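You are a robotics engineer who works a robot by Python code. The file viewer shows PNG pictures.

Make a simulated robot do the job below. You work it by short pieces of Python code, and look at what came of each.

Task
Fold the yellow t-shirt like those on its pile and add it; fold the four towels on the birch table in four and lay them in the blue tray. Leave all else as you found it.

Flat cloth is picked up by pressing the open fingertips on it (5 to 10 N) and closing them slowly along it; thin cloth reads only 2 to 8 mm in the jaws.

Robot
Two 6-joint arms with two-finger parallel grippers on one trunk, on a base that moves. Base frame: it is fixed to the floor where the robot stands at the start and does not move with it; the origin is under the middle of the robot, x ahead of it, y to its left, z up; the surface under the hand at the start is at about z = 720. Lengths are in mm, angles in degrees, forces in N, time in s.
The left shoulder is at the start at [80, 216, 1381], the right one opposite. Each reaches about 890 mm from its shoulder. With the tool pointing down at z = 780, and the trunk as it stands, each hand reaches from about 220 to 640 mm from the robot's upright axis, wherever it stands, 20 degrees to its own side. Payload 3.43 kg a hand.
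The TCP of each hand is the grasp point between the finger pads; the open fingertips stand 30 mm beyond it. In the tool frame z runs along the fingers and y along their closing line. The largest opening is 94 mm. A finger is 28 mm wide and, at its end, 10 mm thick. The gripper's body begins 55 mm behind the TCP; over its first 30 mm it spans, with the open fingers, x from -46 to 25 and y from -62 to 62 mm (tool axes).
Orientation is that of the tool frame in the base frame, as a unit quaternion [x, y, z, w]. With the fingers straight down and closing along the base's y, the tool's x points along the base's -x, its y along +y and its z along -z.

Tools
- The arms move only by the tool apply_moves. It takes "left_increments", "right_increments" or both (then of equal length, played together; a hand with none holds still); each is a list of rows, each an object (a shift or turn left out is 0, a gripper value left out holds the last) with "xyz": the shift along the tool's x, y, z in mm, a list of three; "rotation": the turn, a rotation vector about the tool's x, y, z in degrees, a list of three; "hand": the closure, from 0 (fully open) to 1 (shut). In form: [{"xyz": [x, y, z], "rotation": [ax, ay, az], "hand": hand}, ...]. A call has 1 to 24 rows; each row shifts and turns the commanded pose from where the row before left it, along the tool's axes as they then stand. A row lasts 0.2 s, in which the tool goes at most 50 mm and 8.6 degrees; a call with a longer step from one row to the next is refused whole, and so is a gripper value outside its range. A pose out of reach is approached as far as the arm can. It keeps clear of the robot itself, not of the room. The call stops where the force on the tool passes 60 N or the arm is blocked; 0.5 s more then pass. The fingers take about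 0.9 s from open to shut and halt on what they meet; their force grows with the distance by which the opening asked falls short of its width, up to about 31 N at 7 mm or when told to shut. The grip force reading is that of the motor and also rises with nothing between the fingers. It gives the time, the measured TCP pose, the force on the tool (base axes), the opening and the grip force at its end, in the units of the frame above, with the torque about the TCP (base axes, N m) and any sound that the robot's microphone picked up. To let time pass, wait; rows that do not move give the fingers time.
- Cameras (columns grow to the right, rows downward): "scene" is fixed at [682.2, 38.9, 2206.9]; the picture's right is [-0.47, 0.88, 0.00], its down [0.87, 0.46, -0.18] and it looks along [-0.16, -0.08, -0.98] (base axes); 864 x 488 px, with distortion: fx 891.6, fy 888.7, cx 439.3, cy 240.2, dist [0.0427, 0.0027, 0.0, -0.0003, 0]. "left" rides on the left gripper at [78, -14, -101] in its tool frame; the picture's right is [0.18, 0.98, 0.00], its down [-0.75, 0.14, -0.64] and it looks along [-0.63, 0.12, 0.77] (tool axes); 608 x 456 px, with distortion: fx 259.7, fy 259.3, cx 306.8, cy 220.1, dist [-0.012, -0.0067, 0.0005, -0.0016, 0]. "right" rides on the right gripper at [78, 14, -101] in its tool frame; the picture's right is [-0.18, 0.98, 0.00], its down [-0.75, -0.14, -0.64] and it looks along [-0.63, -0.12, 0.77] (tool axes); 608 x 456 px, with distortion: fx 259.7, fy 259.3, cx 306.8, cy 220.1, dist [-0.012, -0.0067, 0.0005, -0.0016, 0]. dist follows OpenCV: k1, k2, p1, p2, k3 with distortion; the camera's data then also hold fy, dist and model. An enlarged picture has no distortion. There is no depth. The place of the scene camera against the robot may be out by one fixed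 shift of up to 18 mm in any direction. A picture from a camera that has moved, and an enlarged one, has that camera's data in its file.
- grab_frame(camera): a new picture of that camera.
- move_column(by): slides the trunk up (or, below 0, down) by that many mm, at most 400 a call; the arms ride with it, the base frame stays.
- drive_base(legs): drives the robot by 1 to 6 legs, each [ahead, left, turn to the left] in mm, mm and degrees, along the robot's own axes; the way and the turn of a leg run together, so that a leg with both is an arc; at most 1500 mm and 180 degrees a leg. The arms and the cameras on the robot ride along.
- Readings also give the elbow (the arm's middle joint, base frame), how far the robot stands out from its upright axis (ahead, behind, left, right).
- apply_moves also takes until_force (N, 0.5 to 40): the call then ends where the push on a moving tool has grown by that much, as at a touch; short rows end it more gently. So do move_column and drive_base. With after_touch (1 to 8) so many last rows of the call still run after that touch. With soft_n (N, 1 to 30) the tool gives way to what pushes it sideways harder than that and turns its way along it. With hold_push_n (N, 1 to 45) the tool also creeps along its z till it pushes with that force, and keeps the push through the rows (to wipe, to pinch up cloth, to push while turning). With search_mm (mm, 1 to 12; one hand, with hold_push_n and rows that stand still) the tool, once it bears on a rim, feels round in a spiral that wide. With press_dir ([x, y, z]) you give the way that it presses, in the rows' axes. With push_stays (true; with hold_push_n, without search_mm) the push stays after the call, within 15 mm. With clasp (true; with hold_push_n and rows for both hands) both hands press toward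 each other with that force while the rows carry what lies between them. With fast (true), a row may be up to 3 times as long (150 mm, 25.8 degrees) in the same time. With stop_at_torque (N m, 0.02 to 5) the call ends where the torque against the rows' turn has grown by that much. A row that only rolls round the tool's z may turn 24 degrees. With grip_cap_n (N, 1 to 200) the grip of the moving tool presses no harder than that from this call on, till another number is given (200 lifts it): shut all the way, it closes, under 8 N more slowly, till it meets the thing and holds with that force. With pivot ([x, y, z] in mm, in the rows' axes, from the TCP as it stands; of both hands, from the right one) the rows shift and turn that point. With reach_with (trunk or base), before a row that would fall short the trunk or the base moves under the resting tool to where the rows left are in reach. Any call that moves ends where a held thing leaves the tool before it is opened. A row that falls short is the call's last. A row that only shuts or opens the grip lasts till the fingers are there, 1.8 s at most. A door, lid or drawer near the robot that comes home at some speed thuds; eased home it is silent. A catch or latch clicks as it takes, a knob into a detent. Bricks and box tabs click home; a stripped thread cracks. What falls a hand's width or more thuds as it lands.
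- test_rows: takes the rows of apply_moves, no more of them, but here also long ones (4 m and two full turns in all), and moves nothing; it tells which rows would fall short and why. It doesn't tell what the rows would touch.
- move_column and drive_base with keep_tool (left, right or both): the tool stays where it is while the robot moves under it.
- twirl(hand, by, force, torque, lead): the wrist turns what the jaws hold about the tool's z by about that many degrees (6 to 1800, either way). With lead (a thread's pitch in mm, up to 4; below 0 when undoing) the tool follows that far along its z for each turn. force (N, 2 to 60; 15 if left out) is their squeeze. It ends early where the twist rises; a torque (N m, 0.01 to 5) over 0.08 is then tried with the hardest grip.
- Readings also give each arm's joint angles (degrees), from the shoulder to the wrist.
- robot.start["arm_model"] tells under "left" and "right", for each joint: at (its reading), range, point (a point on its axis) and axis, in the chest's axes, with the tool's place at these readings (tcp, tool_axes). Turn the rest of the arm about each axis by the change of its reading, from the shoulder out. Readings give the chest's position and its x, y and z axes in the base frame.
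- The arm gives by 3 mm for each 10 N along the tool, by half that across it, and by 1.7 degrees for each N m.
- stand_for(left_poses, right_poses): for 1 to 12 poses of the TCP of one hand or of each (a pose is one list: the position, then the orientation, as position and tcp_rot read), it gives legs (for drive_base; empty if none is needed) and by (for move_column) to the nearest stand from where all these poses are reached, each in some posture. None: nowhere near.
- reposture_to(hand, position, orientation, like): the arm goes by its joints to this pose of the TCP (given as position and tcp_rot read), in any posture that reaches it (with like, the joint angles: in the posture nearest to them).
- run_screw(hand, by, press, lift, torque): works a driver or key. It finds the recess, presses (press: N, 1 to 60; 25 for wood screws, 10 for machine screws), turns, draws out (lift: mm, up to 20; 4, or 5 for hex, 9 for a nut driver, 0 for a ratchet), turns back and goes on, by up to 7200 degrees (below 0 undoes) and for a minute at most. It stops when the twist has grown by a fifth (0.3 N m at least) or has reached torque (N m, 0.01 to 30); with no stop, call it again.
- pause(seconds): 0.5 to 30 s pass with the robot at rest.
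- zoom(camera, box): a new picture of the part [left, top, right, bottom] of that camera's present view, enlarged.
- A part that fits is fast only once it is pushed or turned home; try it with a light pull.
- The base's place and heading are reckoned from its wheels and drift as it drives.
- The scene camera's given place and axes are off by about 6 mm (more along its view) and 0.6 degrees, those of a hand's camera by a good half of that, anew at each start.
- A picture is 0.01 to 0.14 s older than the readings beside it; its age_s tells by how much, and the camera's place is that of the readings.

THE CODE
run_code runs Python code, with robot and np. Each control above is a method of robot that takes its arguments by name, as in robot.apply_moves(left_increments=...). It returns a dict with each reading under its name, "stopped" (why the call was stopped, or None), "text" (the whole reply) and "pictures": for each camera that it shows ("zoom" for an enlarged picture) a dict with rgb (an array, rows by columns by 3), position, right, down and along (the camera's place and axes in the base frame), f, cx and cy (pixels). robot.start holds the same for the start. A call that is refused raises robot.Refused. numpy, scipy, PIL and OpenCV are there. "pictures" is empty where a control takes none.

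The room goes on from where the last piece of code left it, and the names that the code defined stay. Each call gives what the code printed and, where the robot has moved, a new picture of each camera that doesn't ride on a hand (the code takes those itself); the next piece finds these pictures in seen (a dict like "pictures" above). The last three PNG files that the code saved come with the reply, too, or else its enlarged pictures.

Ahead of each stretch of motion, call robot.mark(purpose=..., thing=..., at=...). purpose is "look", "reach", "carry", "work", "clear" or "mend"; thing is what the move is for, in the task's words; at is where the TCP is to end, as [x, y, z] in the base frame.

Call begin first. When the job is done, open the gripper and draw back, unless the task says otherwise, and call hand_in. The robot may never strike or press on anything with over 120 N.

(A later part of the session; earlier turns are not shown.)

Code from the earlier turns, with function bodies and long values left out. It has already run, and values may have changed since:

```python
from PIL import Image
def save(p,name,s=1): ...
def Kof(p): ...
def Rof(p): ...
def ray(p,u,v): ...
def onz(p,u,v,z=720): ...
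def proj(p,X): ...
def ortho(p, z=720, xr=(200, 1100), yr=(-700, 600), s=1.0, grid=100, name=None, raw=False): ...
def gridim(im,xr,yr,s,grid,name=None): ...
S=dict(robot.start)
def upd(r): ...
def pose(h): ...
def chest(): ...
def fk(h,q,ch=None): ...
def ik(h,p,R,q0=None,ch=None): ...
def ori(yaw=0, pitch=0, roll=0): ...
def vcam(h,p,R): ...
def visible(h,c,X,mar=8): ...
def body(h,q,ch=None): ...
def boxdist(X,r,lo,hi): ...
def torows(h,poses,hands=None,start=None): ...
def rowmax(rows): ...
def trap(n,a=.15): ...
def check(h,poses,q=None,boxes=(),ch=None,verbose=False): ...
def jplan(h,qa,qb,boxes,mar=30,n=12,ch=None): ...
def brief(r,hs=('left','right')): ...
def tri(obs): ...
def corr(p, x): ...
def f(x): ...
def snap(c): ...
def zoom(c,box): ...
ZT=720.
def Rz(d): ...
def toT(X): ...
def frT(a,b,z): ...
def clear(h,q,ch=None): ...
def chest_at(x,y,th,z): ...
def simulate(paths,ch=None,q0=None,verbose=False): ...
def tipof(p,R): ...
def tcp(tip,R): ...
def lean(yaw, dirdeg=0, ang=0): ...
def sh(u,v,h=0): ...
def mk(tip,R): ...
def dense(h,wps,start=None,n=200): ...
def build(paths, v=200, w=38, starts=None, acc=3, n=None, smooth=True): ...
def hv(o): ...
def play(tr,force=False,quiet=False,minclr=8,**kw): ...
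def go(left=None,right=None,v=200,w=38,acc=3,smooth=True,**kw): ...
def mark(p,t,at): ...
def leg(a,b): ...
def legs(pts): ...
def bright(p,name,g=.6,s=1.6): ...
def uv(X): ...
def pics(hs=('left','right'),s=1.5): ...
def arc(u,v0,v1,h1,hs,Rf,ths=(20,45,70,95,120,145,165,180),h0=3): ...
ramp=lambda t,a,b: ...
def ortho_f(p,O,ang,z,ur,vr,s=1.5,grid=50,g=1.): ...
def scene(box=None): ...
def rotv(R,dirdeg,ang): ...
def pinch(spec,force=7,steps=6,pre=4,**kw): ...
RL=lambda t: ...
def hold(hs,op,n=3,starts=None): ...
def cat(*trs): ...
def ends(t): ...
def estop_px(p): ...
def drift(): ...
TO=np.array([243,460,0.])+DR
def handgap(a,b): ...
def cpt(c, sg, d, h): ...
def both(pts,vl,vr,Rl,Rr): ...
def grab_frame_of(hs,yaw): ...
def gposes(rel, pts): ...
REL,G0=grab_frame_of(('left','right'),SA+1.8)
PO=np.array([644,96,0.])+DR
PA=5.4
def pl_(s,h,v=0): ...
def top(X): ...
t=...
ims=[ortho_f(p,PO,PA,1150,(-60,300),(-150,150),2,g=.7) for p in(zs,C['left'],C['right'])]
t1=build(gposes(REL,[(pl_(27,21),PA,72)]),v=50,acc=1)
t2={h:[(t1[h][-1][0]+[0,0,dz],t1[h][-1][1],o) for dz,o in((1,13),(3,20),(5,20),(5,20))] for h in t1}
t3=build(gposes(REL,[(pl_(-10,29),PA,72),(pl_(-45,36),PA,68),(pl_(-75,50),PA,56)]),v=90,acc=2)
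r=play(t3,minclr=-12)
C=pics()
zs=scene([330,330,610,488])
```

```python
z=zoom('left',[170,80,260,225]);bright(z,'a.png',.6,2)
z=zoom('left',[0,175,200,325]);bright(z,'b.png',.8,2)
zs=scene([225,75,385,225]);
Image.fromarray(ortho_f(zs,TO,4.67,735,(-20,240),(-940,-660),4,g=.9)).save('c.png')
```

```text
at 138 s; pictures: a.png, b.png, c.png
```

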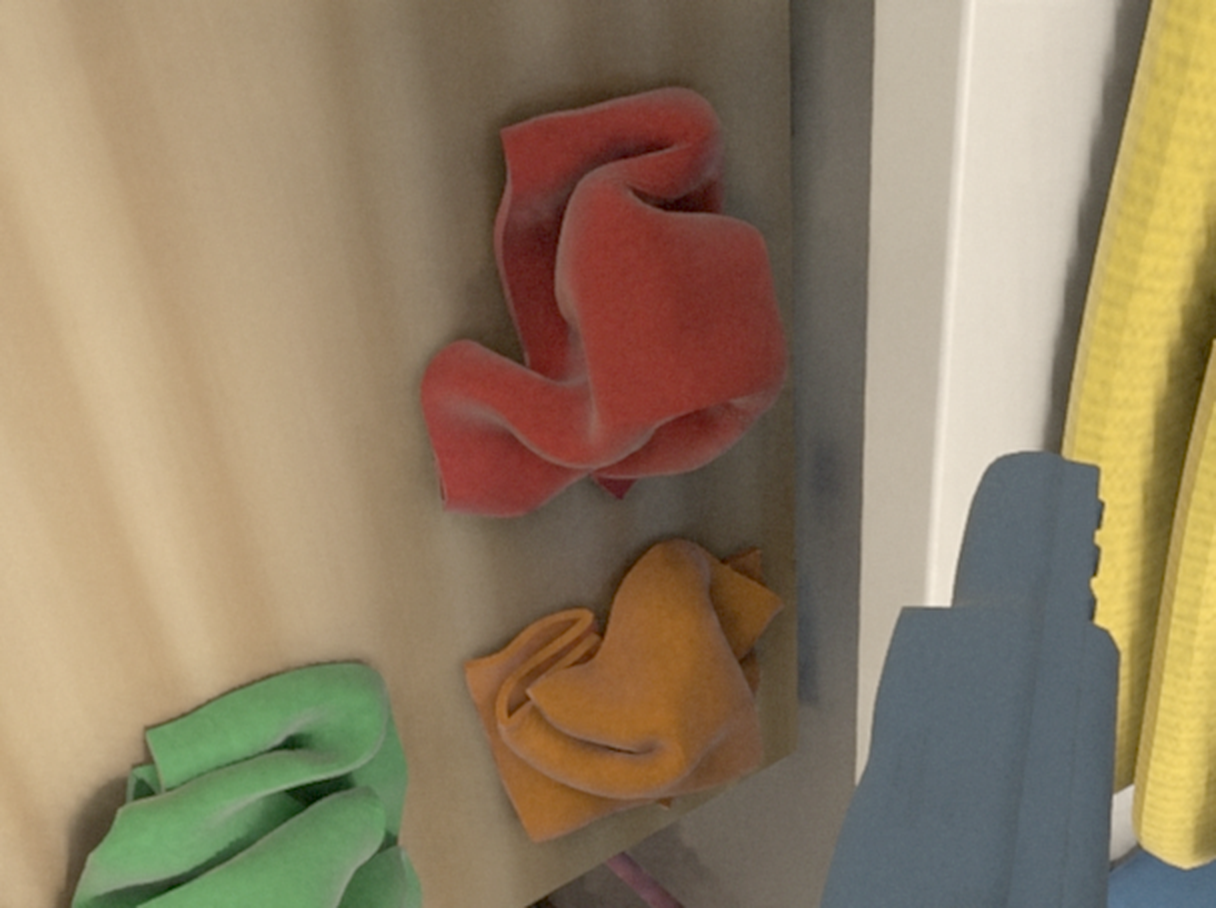

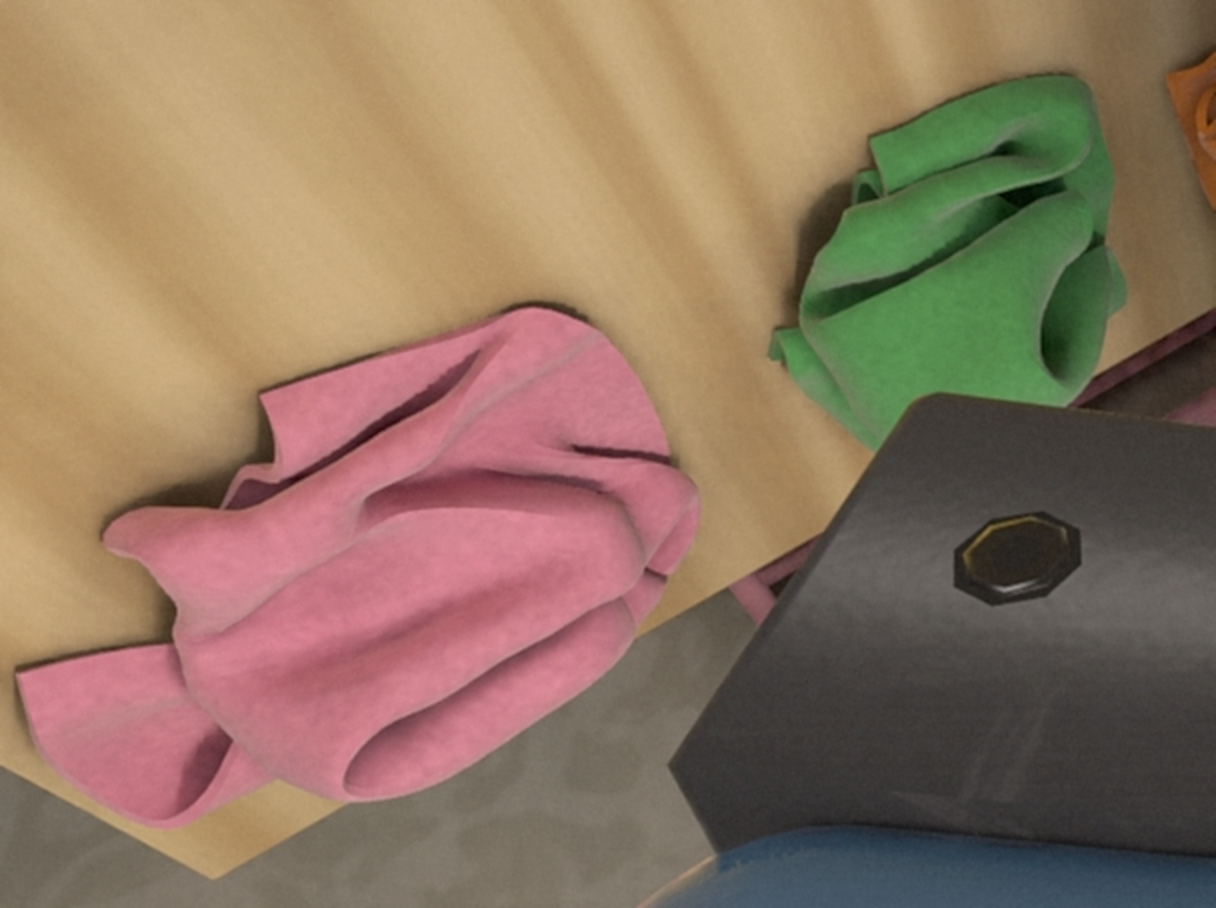

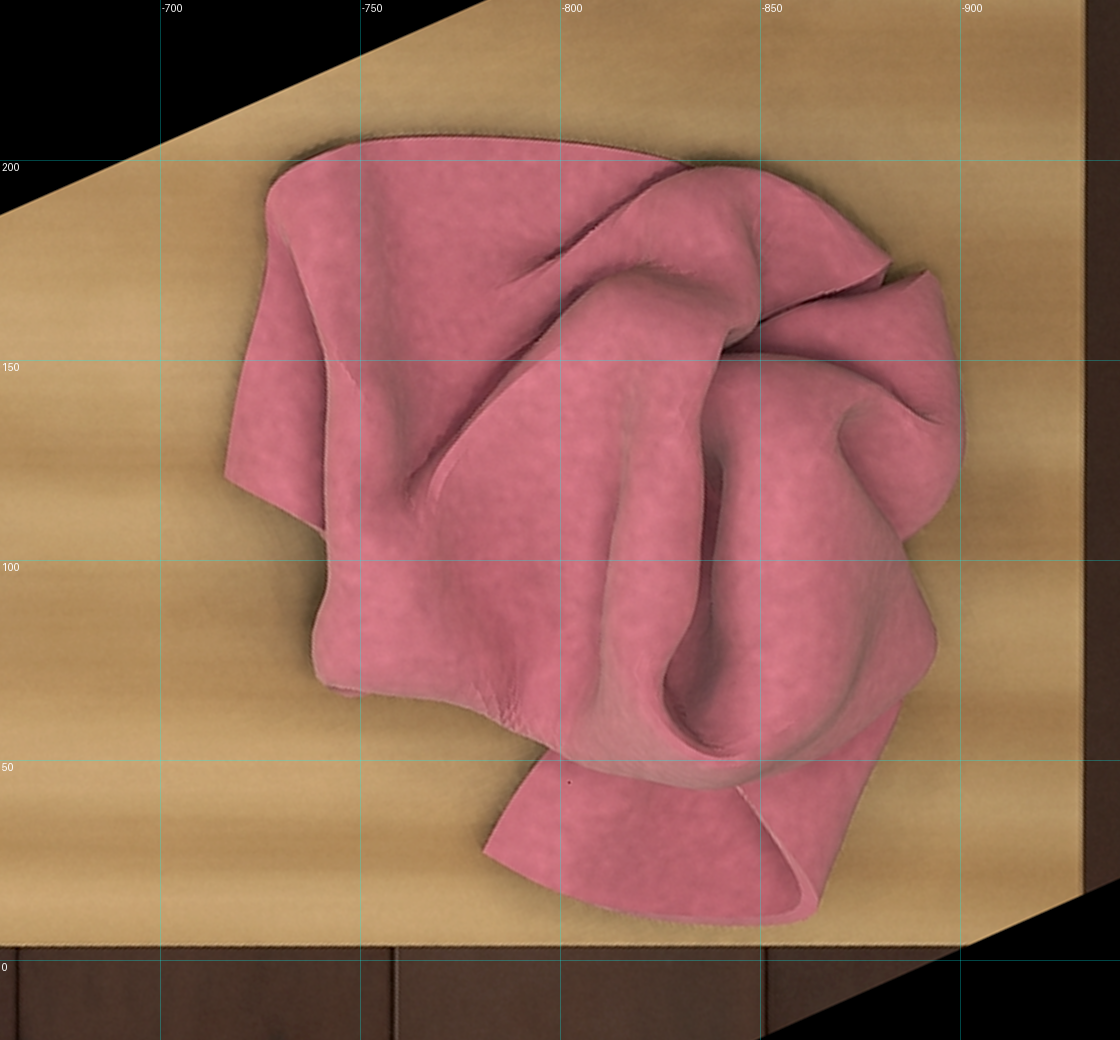

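```python
TY=4.67
def T(a,b,h=0): return frT(a,b,ZT+h)
def tT(X): return toT(X)[0]-[0,0,ZT]
def leanT(yaw,d=0,ang=0): return lean(yaw+TY,d+TY,ang)
def relto(ch_from,ch_to,p,R):
    M=ch_to[1]@ch_from[1].T; return ch_to[0]+M@(p-ch_from[0]),M@R
B=T(-255,-545);chB=chest_at(B[0],B[1],TY,1320)
gR=mk(T(34,-795,70),leanT(15));gL=mk(T(130,-480,130),leanT(-90,-90,35))
print(simulate({'left':[gL],'right':[gR]},chB,verbose=True)[1])
a=relto(chB,chest(),*gL);b=relto(chB,chest(),*gR)
mark('reach','pink towel',gR[0])
r=go(left=[a+(50,)],right=[b+(36,)],v=220,w=40);brief(r)
r=upd(robot.drive_base(legs=legs([(B[0],B[1],TY)])));print(r['stopped'],r['robot x, y, heading'],B)
r=upd(robot.move_column(by=-188));brief(r)
print(drift())
C=pics()
```

```text
left 0 [412.2   7.3 874.6] [  -3.    -6.2    0.   118.5   36.7 -106.5  -74.4] 0.0 shelf 166
right 0 [ 343.6 -331.6  820. ] [   9.3  -22.3    0.   128.7   -0.  -106.4  -24.3] 0.0 table 147
220
{'left': (0.0, 4.8, (79, 'pile', 1)), 'right': (0.0, 6.6, (65, 'tray', 1))} arms 40 rows 14
t 141.0 stopped None
  left [ 387.8  232.7 1063. ] F [-0.1, 1.7, 0.8] open 50.1 g 0.1 q [  -2.9   -6.1    0.   118.5   36.8 -106.8  -74.3]
  right [ 347.5 -110.7 1007.6] F [0.5, 0.4, 2.0] open 35.8 g 0.1 q [   9.3  -22.4    0.   128.7    0.1 -106.3  -24.1]
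  chest [21.7, 87.8, 1508.2]
None [35.8, -101.7, 4.6] [  35.2 -106.   720. ]
t 145.5 stopped None
  left [415.4  10.3 876. ] F [-0.2, 1.9, 0.7] open 50.1 g 0.0 q [  -3.    -6.     0.   118.5   36.7 -106.9  -74.2]
  right [ 345.5 -328.3  821. ] F [-0.2, 0.4, 1.7] open 35.8 g 0.1 q [   9.4  -22.3    0.   128.8    0.1 -106.4  -24.3]
  chest [37.6, -101.9, 1320.7]
(array([ 0.2,  0.9, -0. ]), 395)
at 145 s; pictures: scene, a.png, b.png
```

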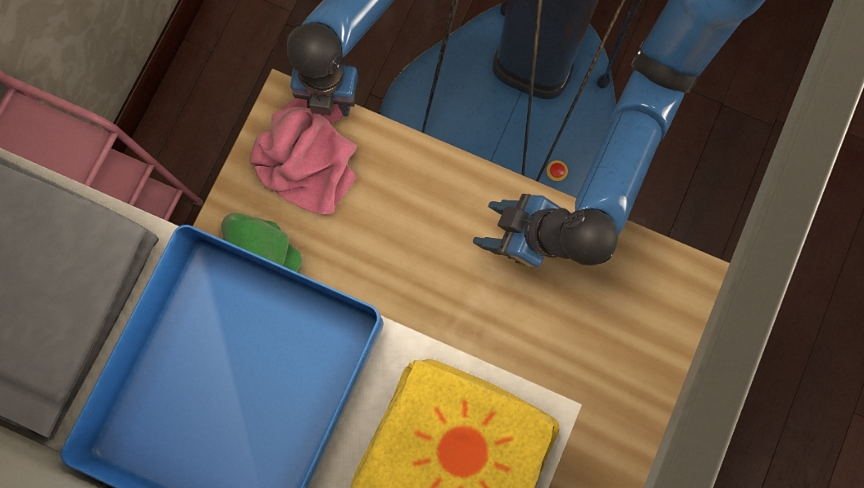

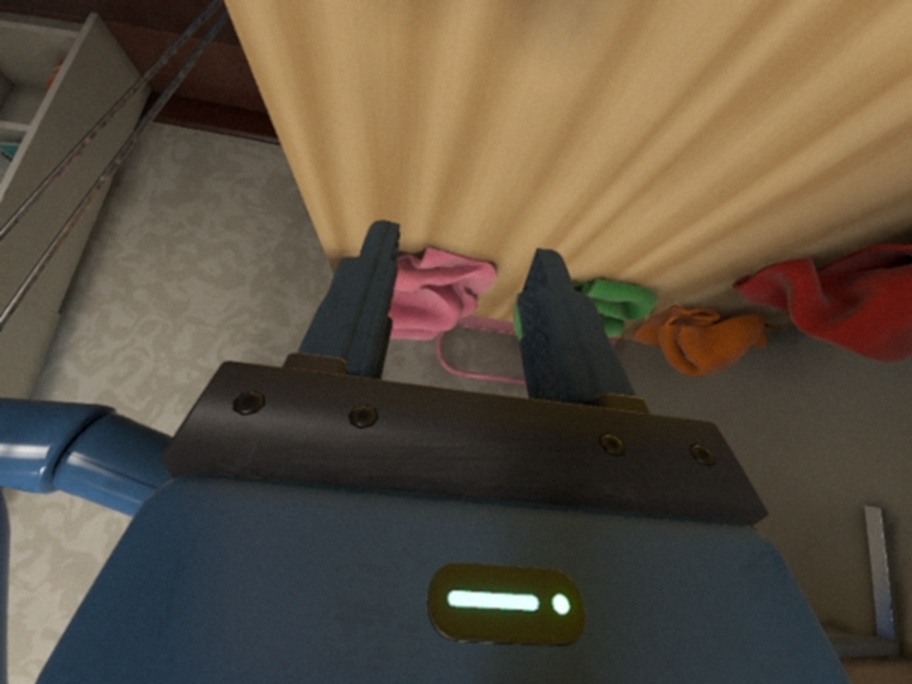

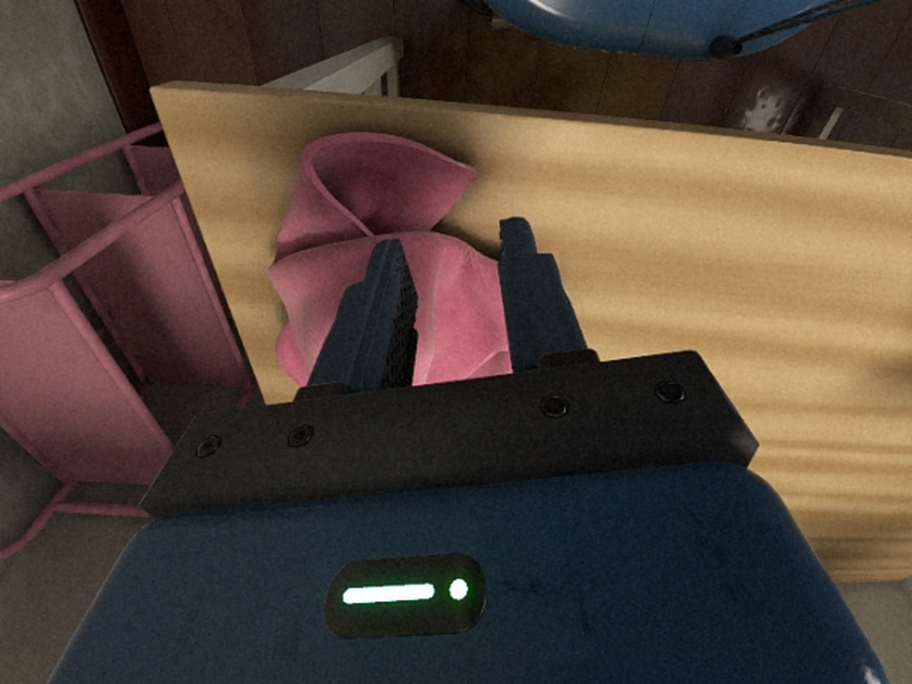

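```python
r=robot.grab_frame(camera='right');print({k:r.get(k) for k in('t','left_position','right_position','chest position')})
print(S['left_position'],S['right_position'],S['chest position'])
print('corner',tT(onz(C['right'],476/1.5,171/1.5,724)),'table corner',tT(onz(C['right'],151/1.5,87/1.5,720)))
z=zoom('right',[160,60,360,210]);bright(z,'a.png',.7,1.6)
Image.fromarray(ortho_f(C['right'],TO,TY,724,(-20,120),(-900,-740),5,grid=20,g=.7)).save('b.png')
```

```text
{'t': None, 'left_position': None, 'right_position': None, 'chest position': None}
[415.4, 10.3, 876.0] [345.5, -328.3, 821.0] [37.6, -101.9, 1320.7]
corner [  23.1 -782.8    4. ] table corner [  -3.1 -933.6    0. ]
at 145 s; pictures: a.png, b.png
```

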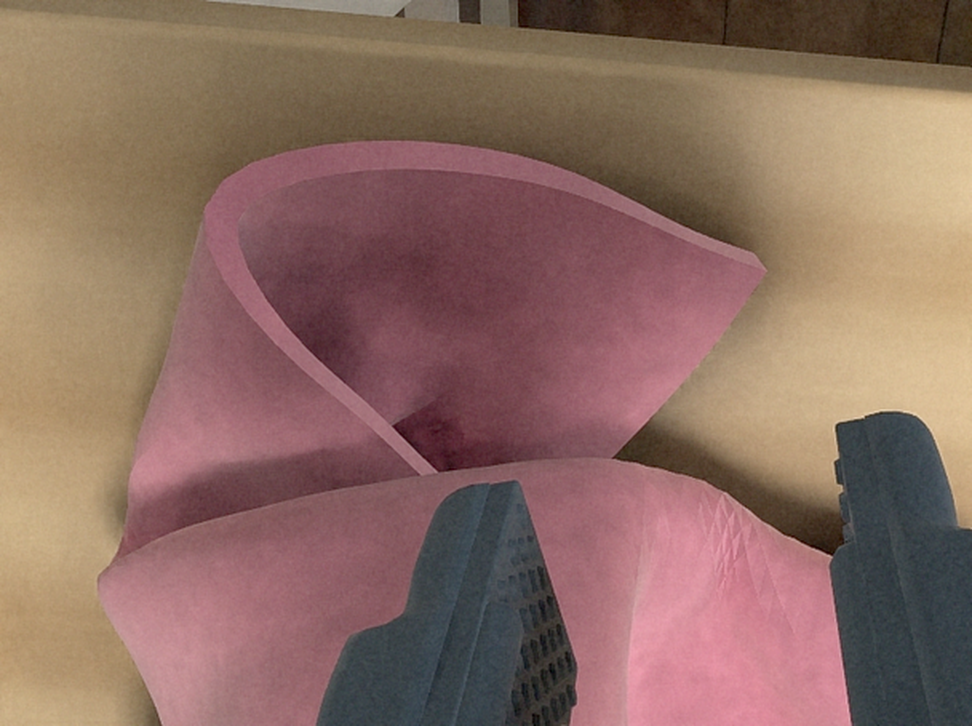

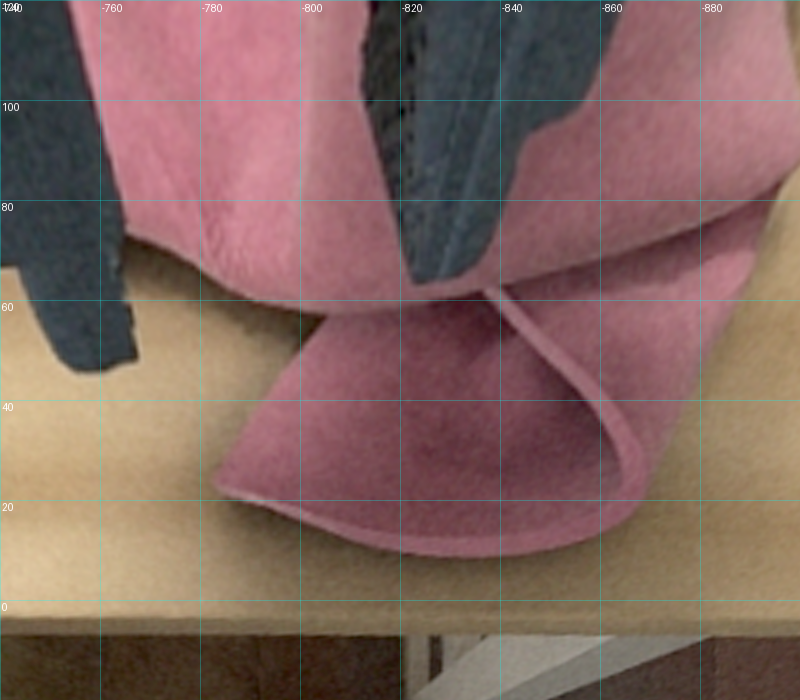

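```python
DR=np.array([-0.5,0,0.]);TO=np.array([243,460,0.])+DR
Rg=leanT(12,12,10)
mark('reach','pink towel',tcp(T(28,-801,6),Rg))
r=go(right=[mk(T(26,-800,35),Rg)+(40,),mk(T(28,-801,9),Rg)+(40,)],v=90);brief(r,['right'])
r=pinch({'right':-Rg[:,1]},pre=4);brief(r,['right'])
print(tT(tipof(*pose('right'))))
C=pics(['right'])
```

```text
{'right': (0.0, 8.3, (80, 'table', 5))} arms 222 rows 6
t 147.3 stopped None
  right [ 327.6 -336.7  779.3] F [-0.5, 0.4, 1.0] open 39.8 g 0.0 q [ 17.  -30.9   0.  125.9   4.6 -86.9 -29.4]
  chest [37.9, -102.0, 1320.6]
t 149.1 stopped None
  right [ 328.6 -336.4  774.3] F [-0.8, 0.4, 1.6] open 32.8 g 0.1 q [ 16.8 -30.7   0.  124.9   4.5 -86.1 -29.3]
  chest [37.8, -102.0, 1320.6]
[  25.7 -799.7   24.7]
at 149 s; pictures: scene, a.png
```

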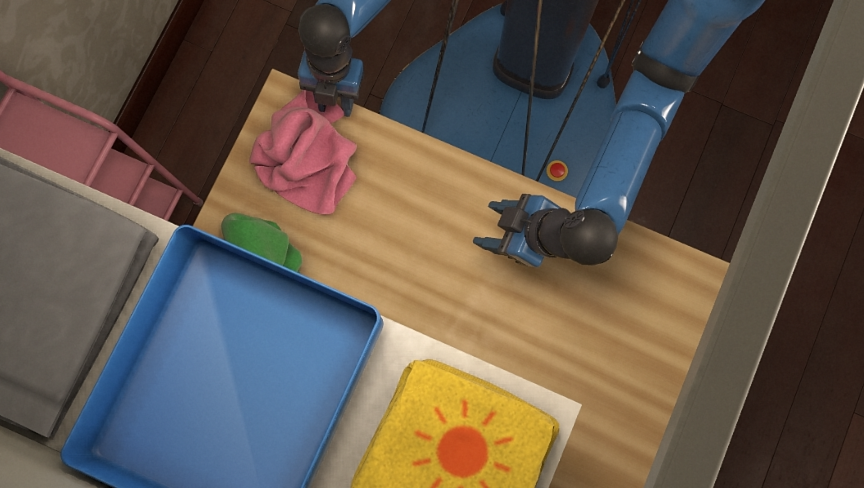

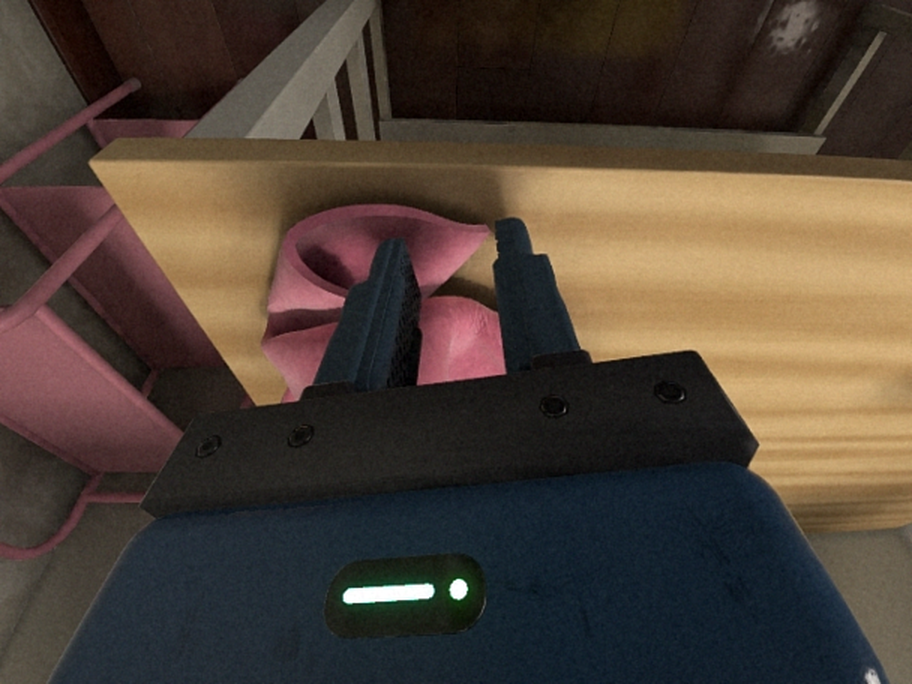

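```python
print(r['text'])
for ang,yaw in((0,12),(0,0),(-5,12),(5,12)):
    Rg2=leanT(yaw,yaw,ang)
    tr=build({'right':[mk(T(28,-801,3),Rg2)]},v=60)
    print(ang,yaw,simulate(tr)[2]['right'],robot.test_rows(right_increments=torows('right',[x[:2] for x in tr['right']]))['text'])
```

```text
t: 149.1
left_position: [415.3, 10.3, 875.3]
left_tcp_rot: [0.647, 0.701, -0.205, 0.219]
left_contact_force: [-1.1, 1.8, 0.2]
left_wrist_torque: [-0.17, -0.09, -0.07]
left_opening: 50.1
left_gripper_force: 0.0
left_joint angles: [-3.0, -6.0, 0.0, 118.5, 36.7, -106.8, -74.3]
left_elbow: [99.0, 119.0, 957.0]
right_position: [328.6, -336.4, 774.3]
right_tcp_rot: [-0.147, 0.986, 0.012, 0.08]
right_contact_force: [-0.8, 0.4, 1.6]
right_wrist_torque: [-0.12, -0.01, 0.01]
right_opening: 32.8
right_gripper_force: 0.1
right_joint angles: [16.8, -30.7, 0.0, 124.9, 4.5, -86.1, -29.3]
right_elbow: [-15.0, -278.0, 990.0]
right hand out of reach, approached as far as the arm can: row 5 (row 5: the arm would meet the robot's body; short by 3.0 mm and 0.0 degrees)
right joints allow a turn about the tool's z of: [0.0, -140.0]
trunk travel left (down, up): [-652.0, 188.0]
robot x, y, heading: [35.9, -101.5, 4.6]
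stands out: [430.0, 370.0, 370.0, 330.0]
chest position: [37.8, -102.0, 1320.6]
chest axes: [[0.9969, 0.0788, -0.0001], [-0.0788, 0.9969, 0.0], [0.0001, 0.0, 1.0]]
stops so far: 1
0 12 [ 11.7 -24.4   0.  117.9  -0.  -93.5 -23.8] every row is in reach
0 0 [ 11.7 -24.4   0.  117.9  -0.  -93.5 -11.8] every row is in reach
-5 12 [  9.5 -21.4   0.  115.7  -1.9 -99.  -21.9] every row is in reach
5 12 [ 14.2 -27.5   0.  119.6   2.2 -87.7 -26.4] every row is in reach
at 149 s; pictures: scene
```

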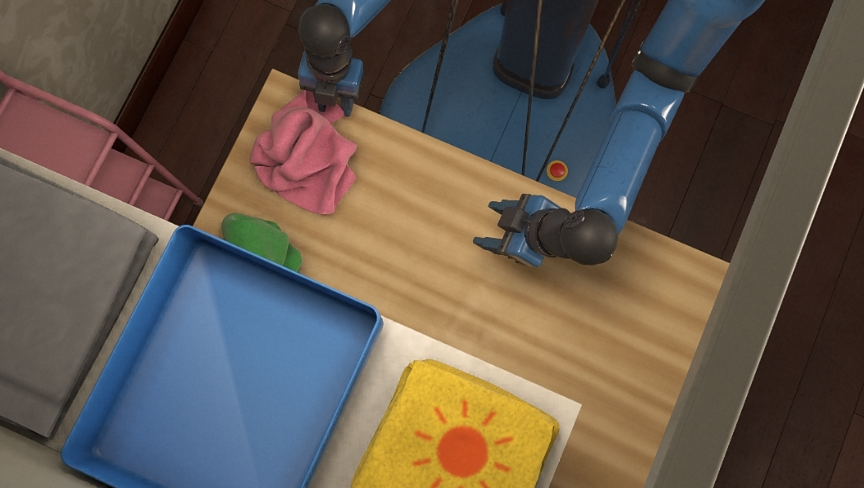

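```python
def notes(r):
    for ln in r['text'].split('\n'):
        if any(k in ln for k in('out of reach','short','sound','heard','left the','slip','thud','stopped')): print('  !!',ln)
def rtest(tr):
    N=len(next(iter(tr.values())));ix=np.unique(np.linspace(0,N-1,min(N,24)).round().astype(int))
    return robot.test_rows(**{h+'_increments':torows(h,[tr[h][i][:2] for i in ix]) for h in tr})['text']
def play(tr,force=False,quiet=False,minclr=8,minaa=5,**kw):
    rep,aa,_=simulate(tr);txt=rtest(tr)
    if not quiet: print({h:(float(r['err']),float(r['dq']),r['clr']) for h,r in rep.items()},'arms',aa,'rows',len(next(iter(tr.values()))))
    if not force and (any(r['err']>4 or r['clr'][0]<minclr or r['dq']>22 for r in rep.values()) or aa<minaa or 'every row' not in txt): raise Exception('path check failed: '+txt)
    N=len(next(iter(tr.values())));nc=int(np.ceil(N/24));cuts=np.linspace(0,N,nc+1).round().astype(int)
    for a,b in zip(cuts[:-1],cuts[1:]):
        args={h+'_increments':torows(h,[x[:2] for x in tr[h][a:b]],[hv(x[2]) if len(x)>2 else None for x in tr[h][a:b]]) for h in tr}
        r=upd(robot.apply_moves(**args,**kw));notes(r)
        if r['stopped']: raise Exception('STOPPED '+r['stopped'])
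        if max(np.linalg.norm(pose(h)[0]-tr[h][b-1][0]) for h in tr)>8 and 'until_force' not in kw: raise Exception('fell short')
    return r
_pinch=pinch
def pinch(*a,**k):
    r=_pinch(*a,**k);notes(r);return r
Rg=leanT(12,12,0)
r=go(right=[mk(T(27,-801,9),Rg)+(40,)],v=50,w=20);brief(r,['right'])
r=pinch({'right':-Rg[:,1]},pre=4);brief(r,['right'])
print(tT(tipof(*pose('right'))))
C=pics(['right'])
```

```text
{'right': (0.0, 2.9, (86, 'table', 4))} arms 230 rows 5
t 150.5 stopped None
  right [ 334.5 -336.6  759.1] F [0.2, 0.1, 0.9] open 39.8 g 0.1 q [ 12.1 -24.8   0.  119.3   0.2 -94.4 -24.2]
  chest [37.9, -102.0, 1320.6]
t 153.1 stopped None
  right [ 339.4 -351.7  753.9] F [-1.7, 3.2, 7.5] open 2.8 g 30.6 q [ 15.8 -23.5   0.  117.5  -0.1 -93.9 -27.9]
  chest [37.2, -101.4, 1320.7]
[  30.6 -817.     3.9]
at 153 s; pictures: scene, a.png
```

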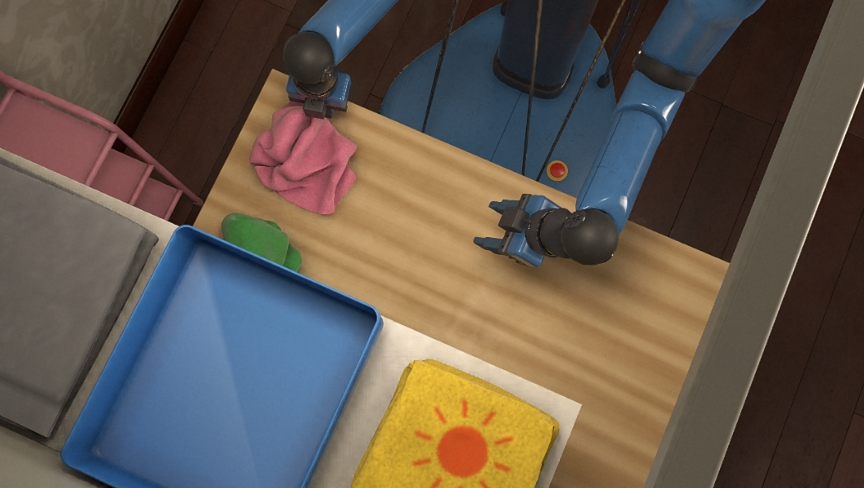

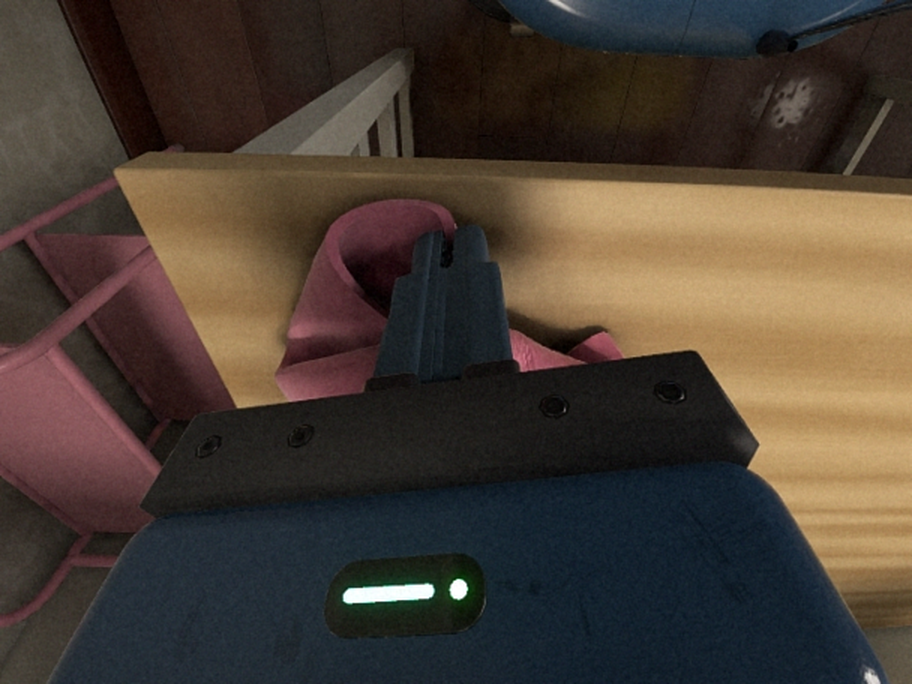

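```python
mark('work','pink towel',T(170,-640,500))
r=go(right=[mk(T(45,-805,45),Rg)],v=120,acc=2)
r=upd(robot.move_column(by=187));brief(r)
RLv=leanT(-90,-90,72)
tr=build({'right':[mk(T(110,-730,340),leanT(12,12,15)),mk(T(175,-640,480),leanT(12,12,35))],'left':[mk(T(150,-440,270),leanT(-90,-90,55))+(94,),mk(T(170,-390,190),RLv)+(94,)]},v=150,acc=4)
print(simulate(tr));r=play(tr);brief(r)
C=pics()
zs=scene([270,100,520,330]);save(zs,'c.png',1.5)
```

```text
{'right': (0.0, 2.9, (87, 'table', 0))} arms 230 rows 4
t 157.2 stopped None
  left [ 415.    10.5 1061. ] F [-0.6, 1.3, 0.3] open 50.1 g 0.1 q [  -3.    -6.1    0.   118.5   36.6 -106.7  -74.4]
  right [ 353.7 -340.3  979.3] F [-0.2, 0.6, 0.7] open 2.8 g 31.7 q [  12.4  -21.2    0.   123.     0.2 -101.9  -24.4]
  chest [37.9, -102.0, 1507.2]
({'right': {'err': np.float64(7.4), 'dq': np.float64(3.6), 'clr': (142, 'tray', 13)}, 'left': {'err': np.float64(0.0), 'dq': np.float64(8.5), 'clr': (115, 'shelf', 8)}}, 225, {'left': array([  25.6,   11.8,    0. ,   51.1,   61.8, -102.9, -124.5]), 'right': array([ -23.5,    0.1,    0. ,  147. ,   -7.3, -113.5,    6.5])})
{'right': (7.4, 3.6, (142, 'tray', 13)), 'left': (0.0, 8.5, (115, 'shelf', 8))} arms 225 rows 14
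Traceback (most recent call last):
  File "code57", line 7, in <module>
    print(simulate(tr));r=play(tr);brief(r)
                          ~~~~^^^^
  File "code56", line 11, in play
    if not force and (any(r['err']>4 or r['clr'][0]<minclr or r['dq']>22 for r in rep.values()) or aa<minaa or 'every row' not in txt): raise Exception('path check failed: '+txt)
                                                                                                                                        ^^^^^^^^^^^^^^^^^^^^^^^^^^^^^^^^^^^^^^^^^^
Exception: path check failed: right hand would fall short: row 11, 12, 14 (row 11: joint 3 at its end (1 is at the shoulder); short by 15.0 mm and 2.0 degrees; no clear posture reaches the last pose from here; it does with the base -71.0 mm ahead and 71.0 to the left; it does with the tool turned by [-12.0, -4.0, -9.0] degrees about the base axes; with reach_with the robot looks for a place from which the rows are in reach)
at 157 s; pictures: scene
```

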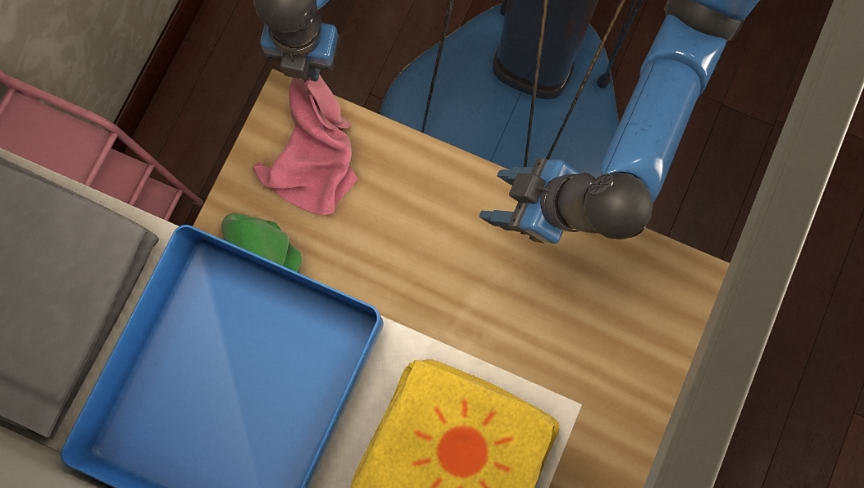

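```python
zs=scene([225,60,400,230]);save(zs,'a.png',1.8)
C={h:snap(h) for h in('left','right')}
u,v=proj(C['left'],T(100,-790,90))[0];print(u,v)
z=zoom('left',[max(0,u-110),max(0,v-90),max(0,u-110)+220,max(0,v-90)+165]);bright(z,'b.png',.8,1.8)
save(C['right'],'c.png',1.8)
```

```text
277.35155319185725 134.31726359636392
at 157 s; pictures: a.png, b.png, c.png
```

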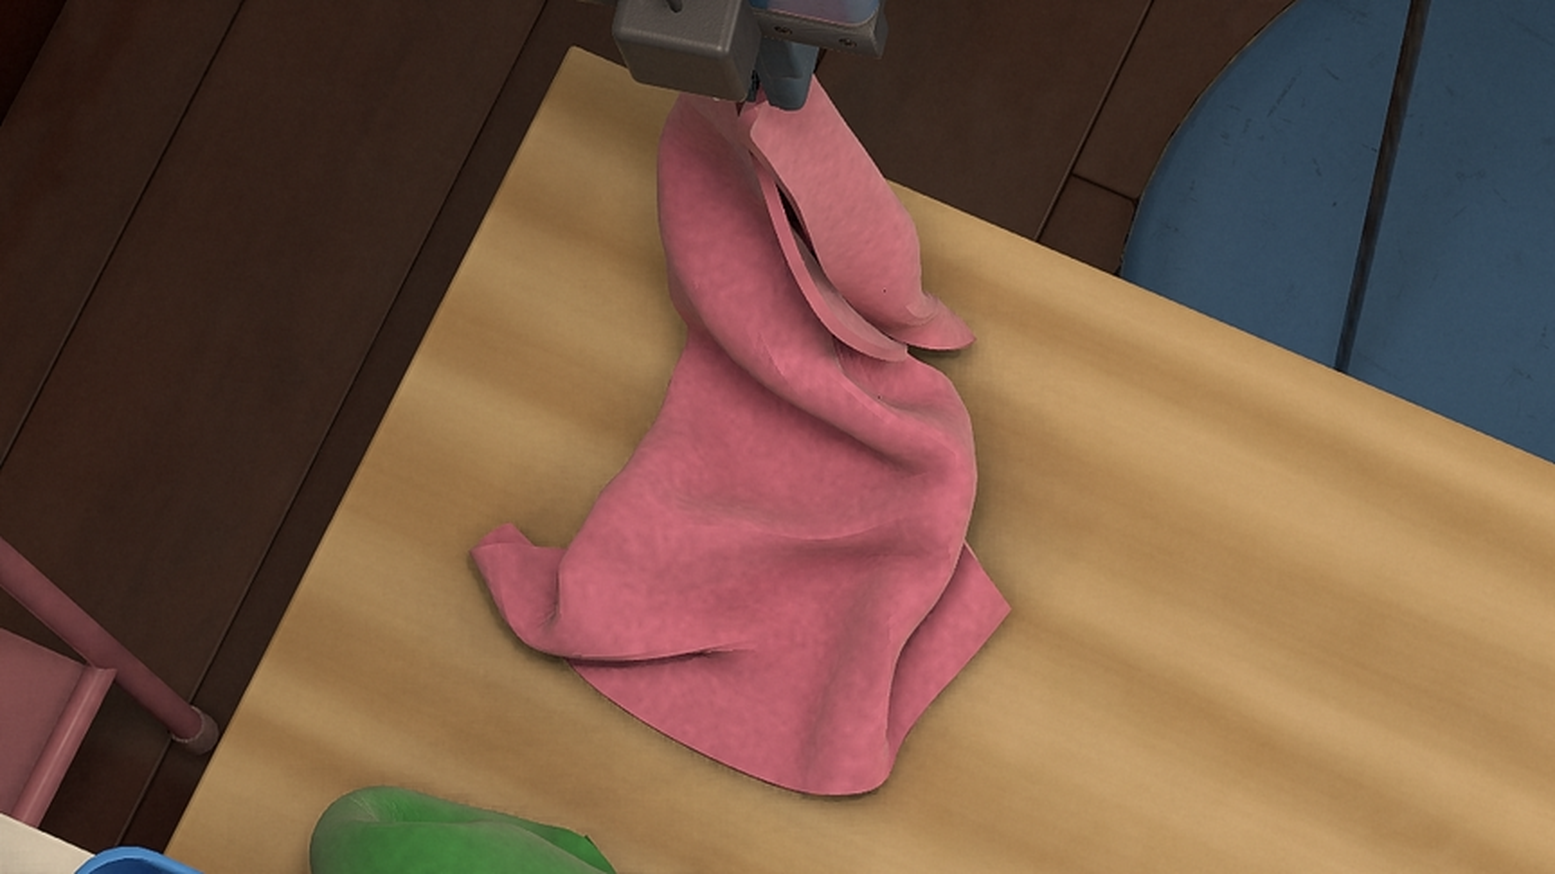

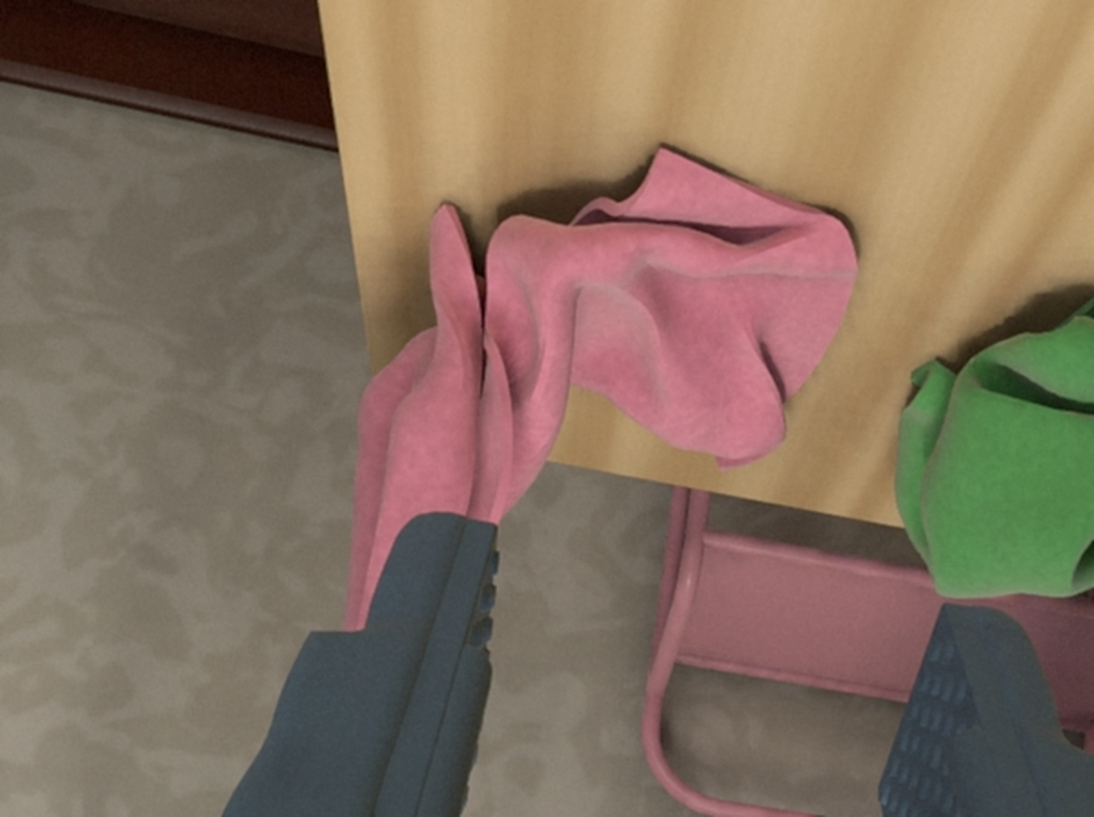

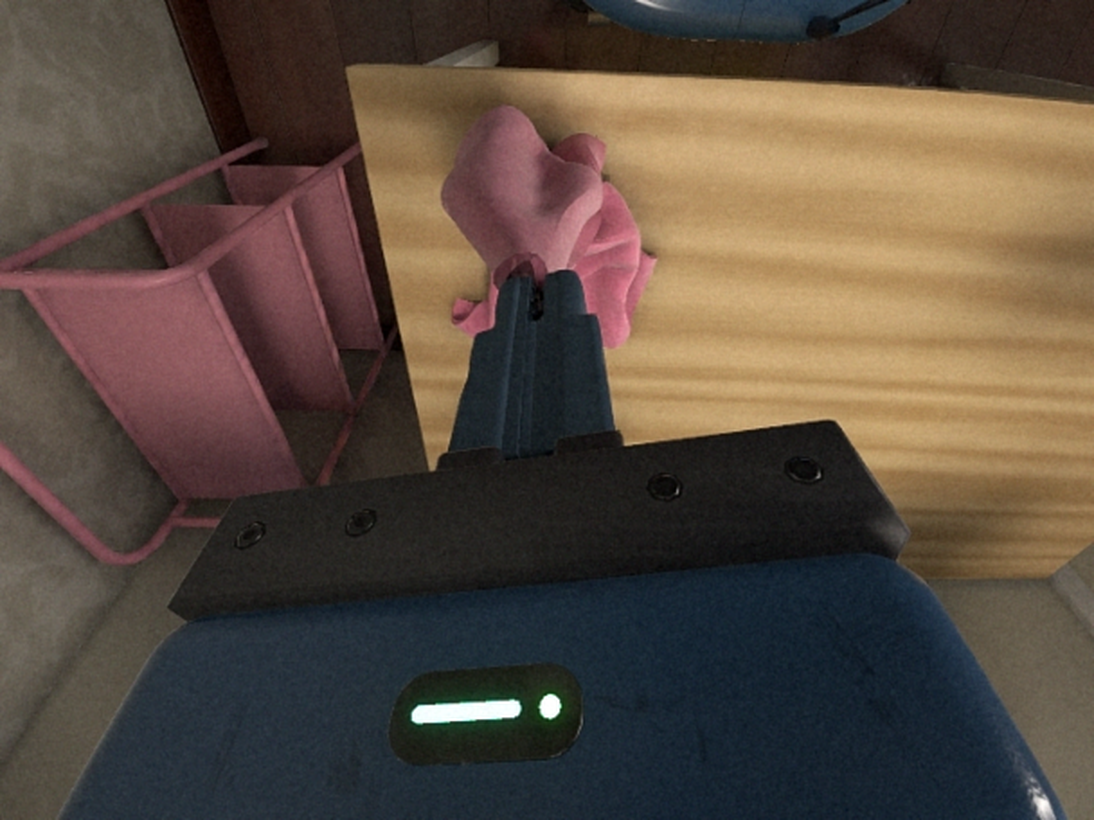

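```python
tr=build({'right':[mk(T(120,-730,340),leanT(12,12,20)),mk(T(205,-640,460),leanT(12,12,42))],'left':[mk(T(160,-440,270),leanT(-90,-90,55))+(94,),mk(T(190,-400,200),RLv)+(94,)]},v=150,acc=4)
print(simulate(tr));r=play(tr);brief(r)
C=pics()
zs=scene([270,100,520,330]);save(zs,'c.png',1.5)
```

```text
({'right': {'err': np.float64(0.0), 'dq': np.float64(3.4), 'clr': (117, 'tray', 13)}, 'left': {'err': np.float64(0.0), 'dq': np.float64(8.3), 'clr': (101, 'shelf', 9)}}, 227, {'left': array([  23. ,   13.4,    0. ,   50.9,   63.4, -101.5, -122.1]), 'right': array([-21.5,  -6.1,   0. , 144.2,  -6.3, -96.4,   6.3])})
{'right': (0.0, 3.4, (117, 'tray', 13)), 'left': (0.0, 8.3, (101, 'shelf', 9))} arms 227 rows 14
t 160.4 stopped None
  left [461.9 105.8 930.3] F [-0.5, 3.8, 1.4] open 93.8 g 0.1 q [  23.1   13.     0.    51.8   63.5 -101.6 -121.9]
  right [ 478.1 -167.5 1203. ] F [-0.1, -0.7, -1.9] open 2.5 g 30.8 q [-21.4  -6.2   0.  144.6  -6.  -96.6   6.2]
  chest [37.7, -102.0, 1507.2]
at 161 s; pictures: scene, a.png, b.png, c.png
```

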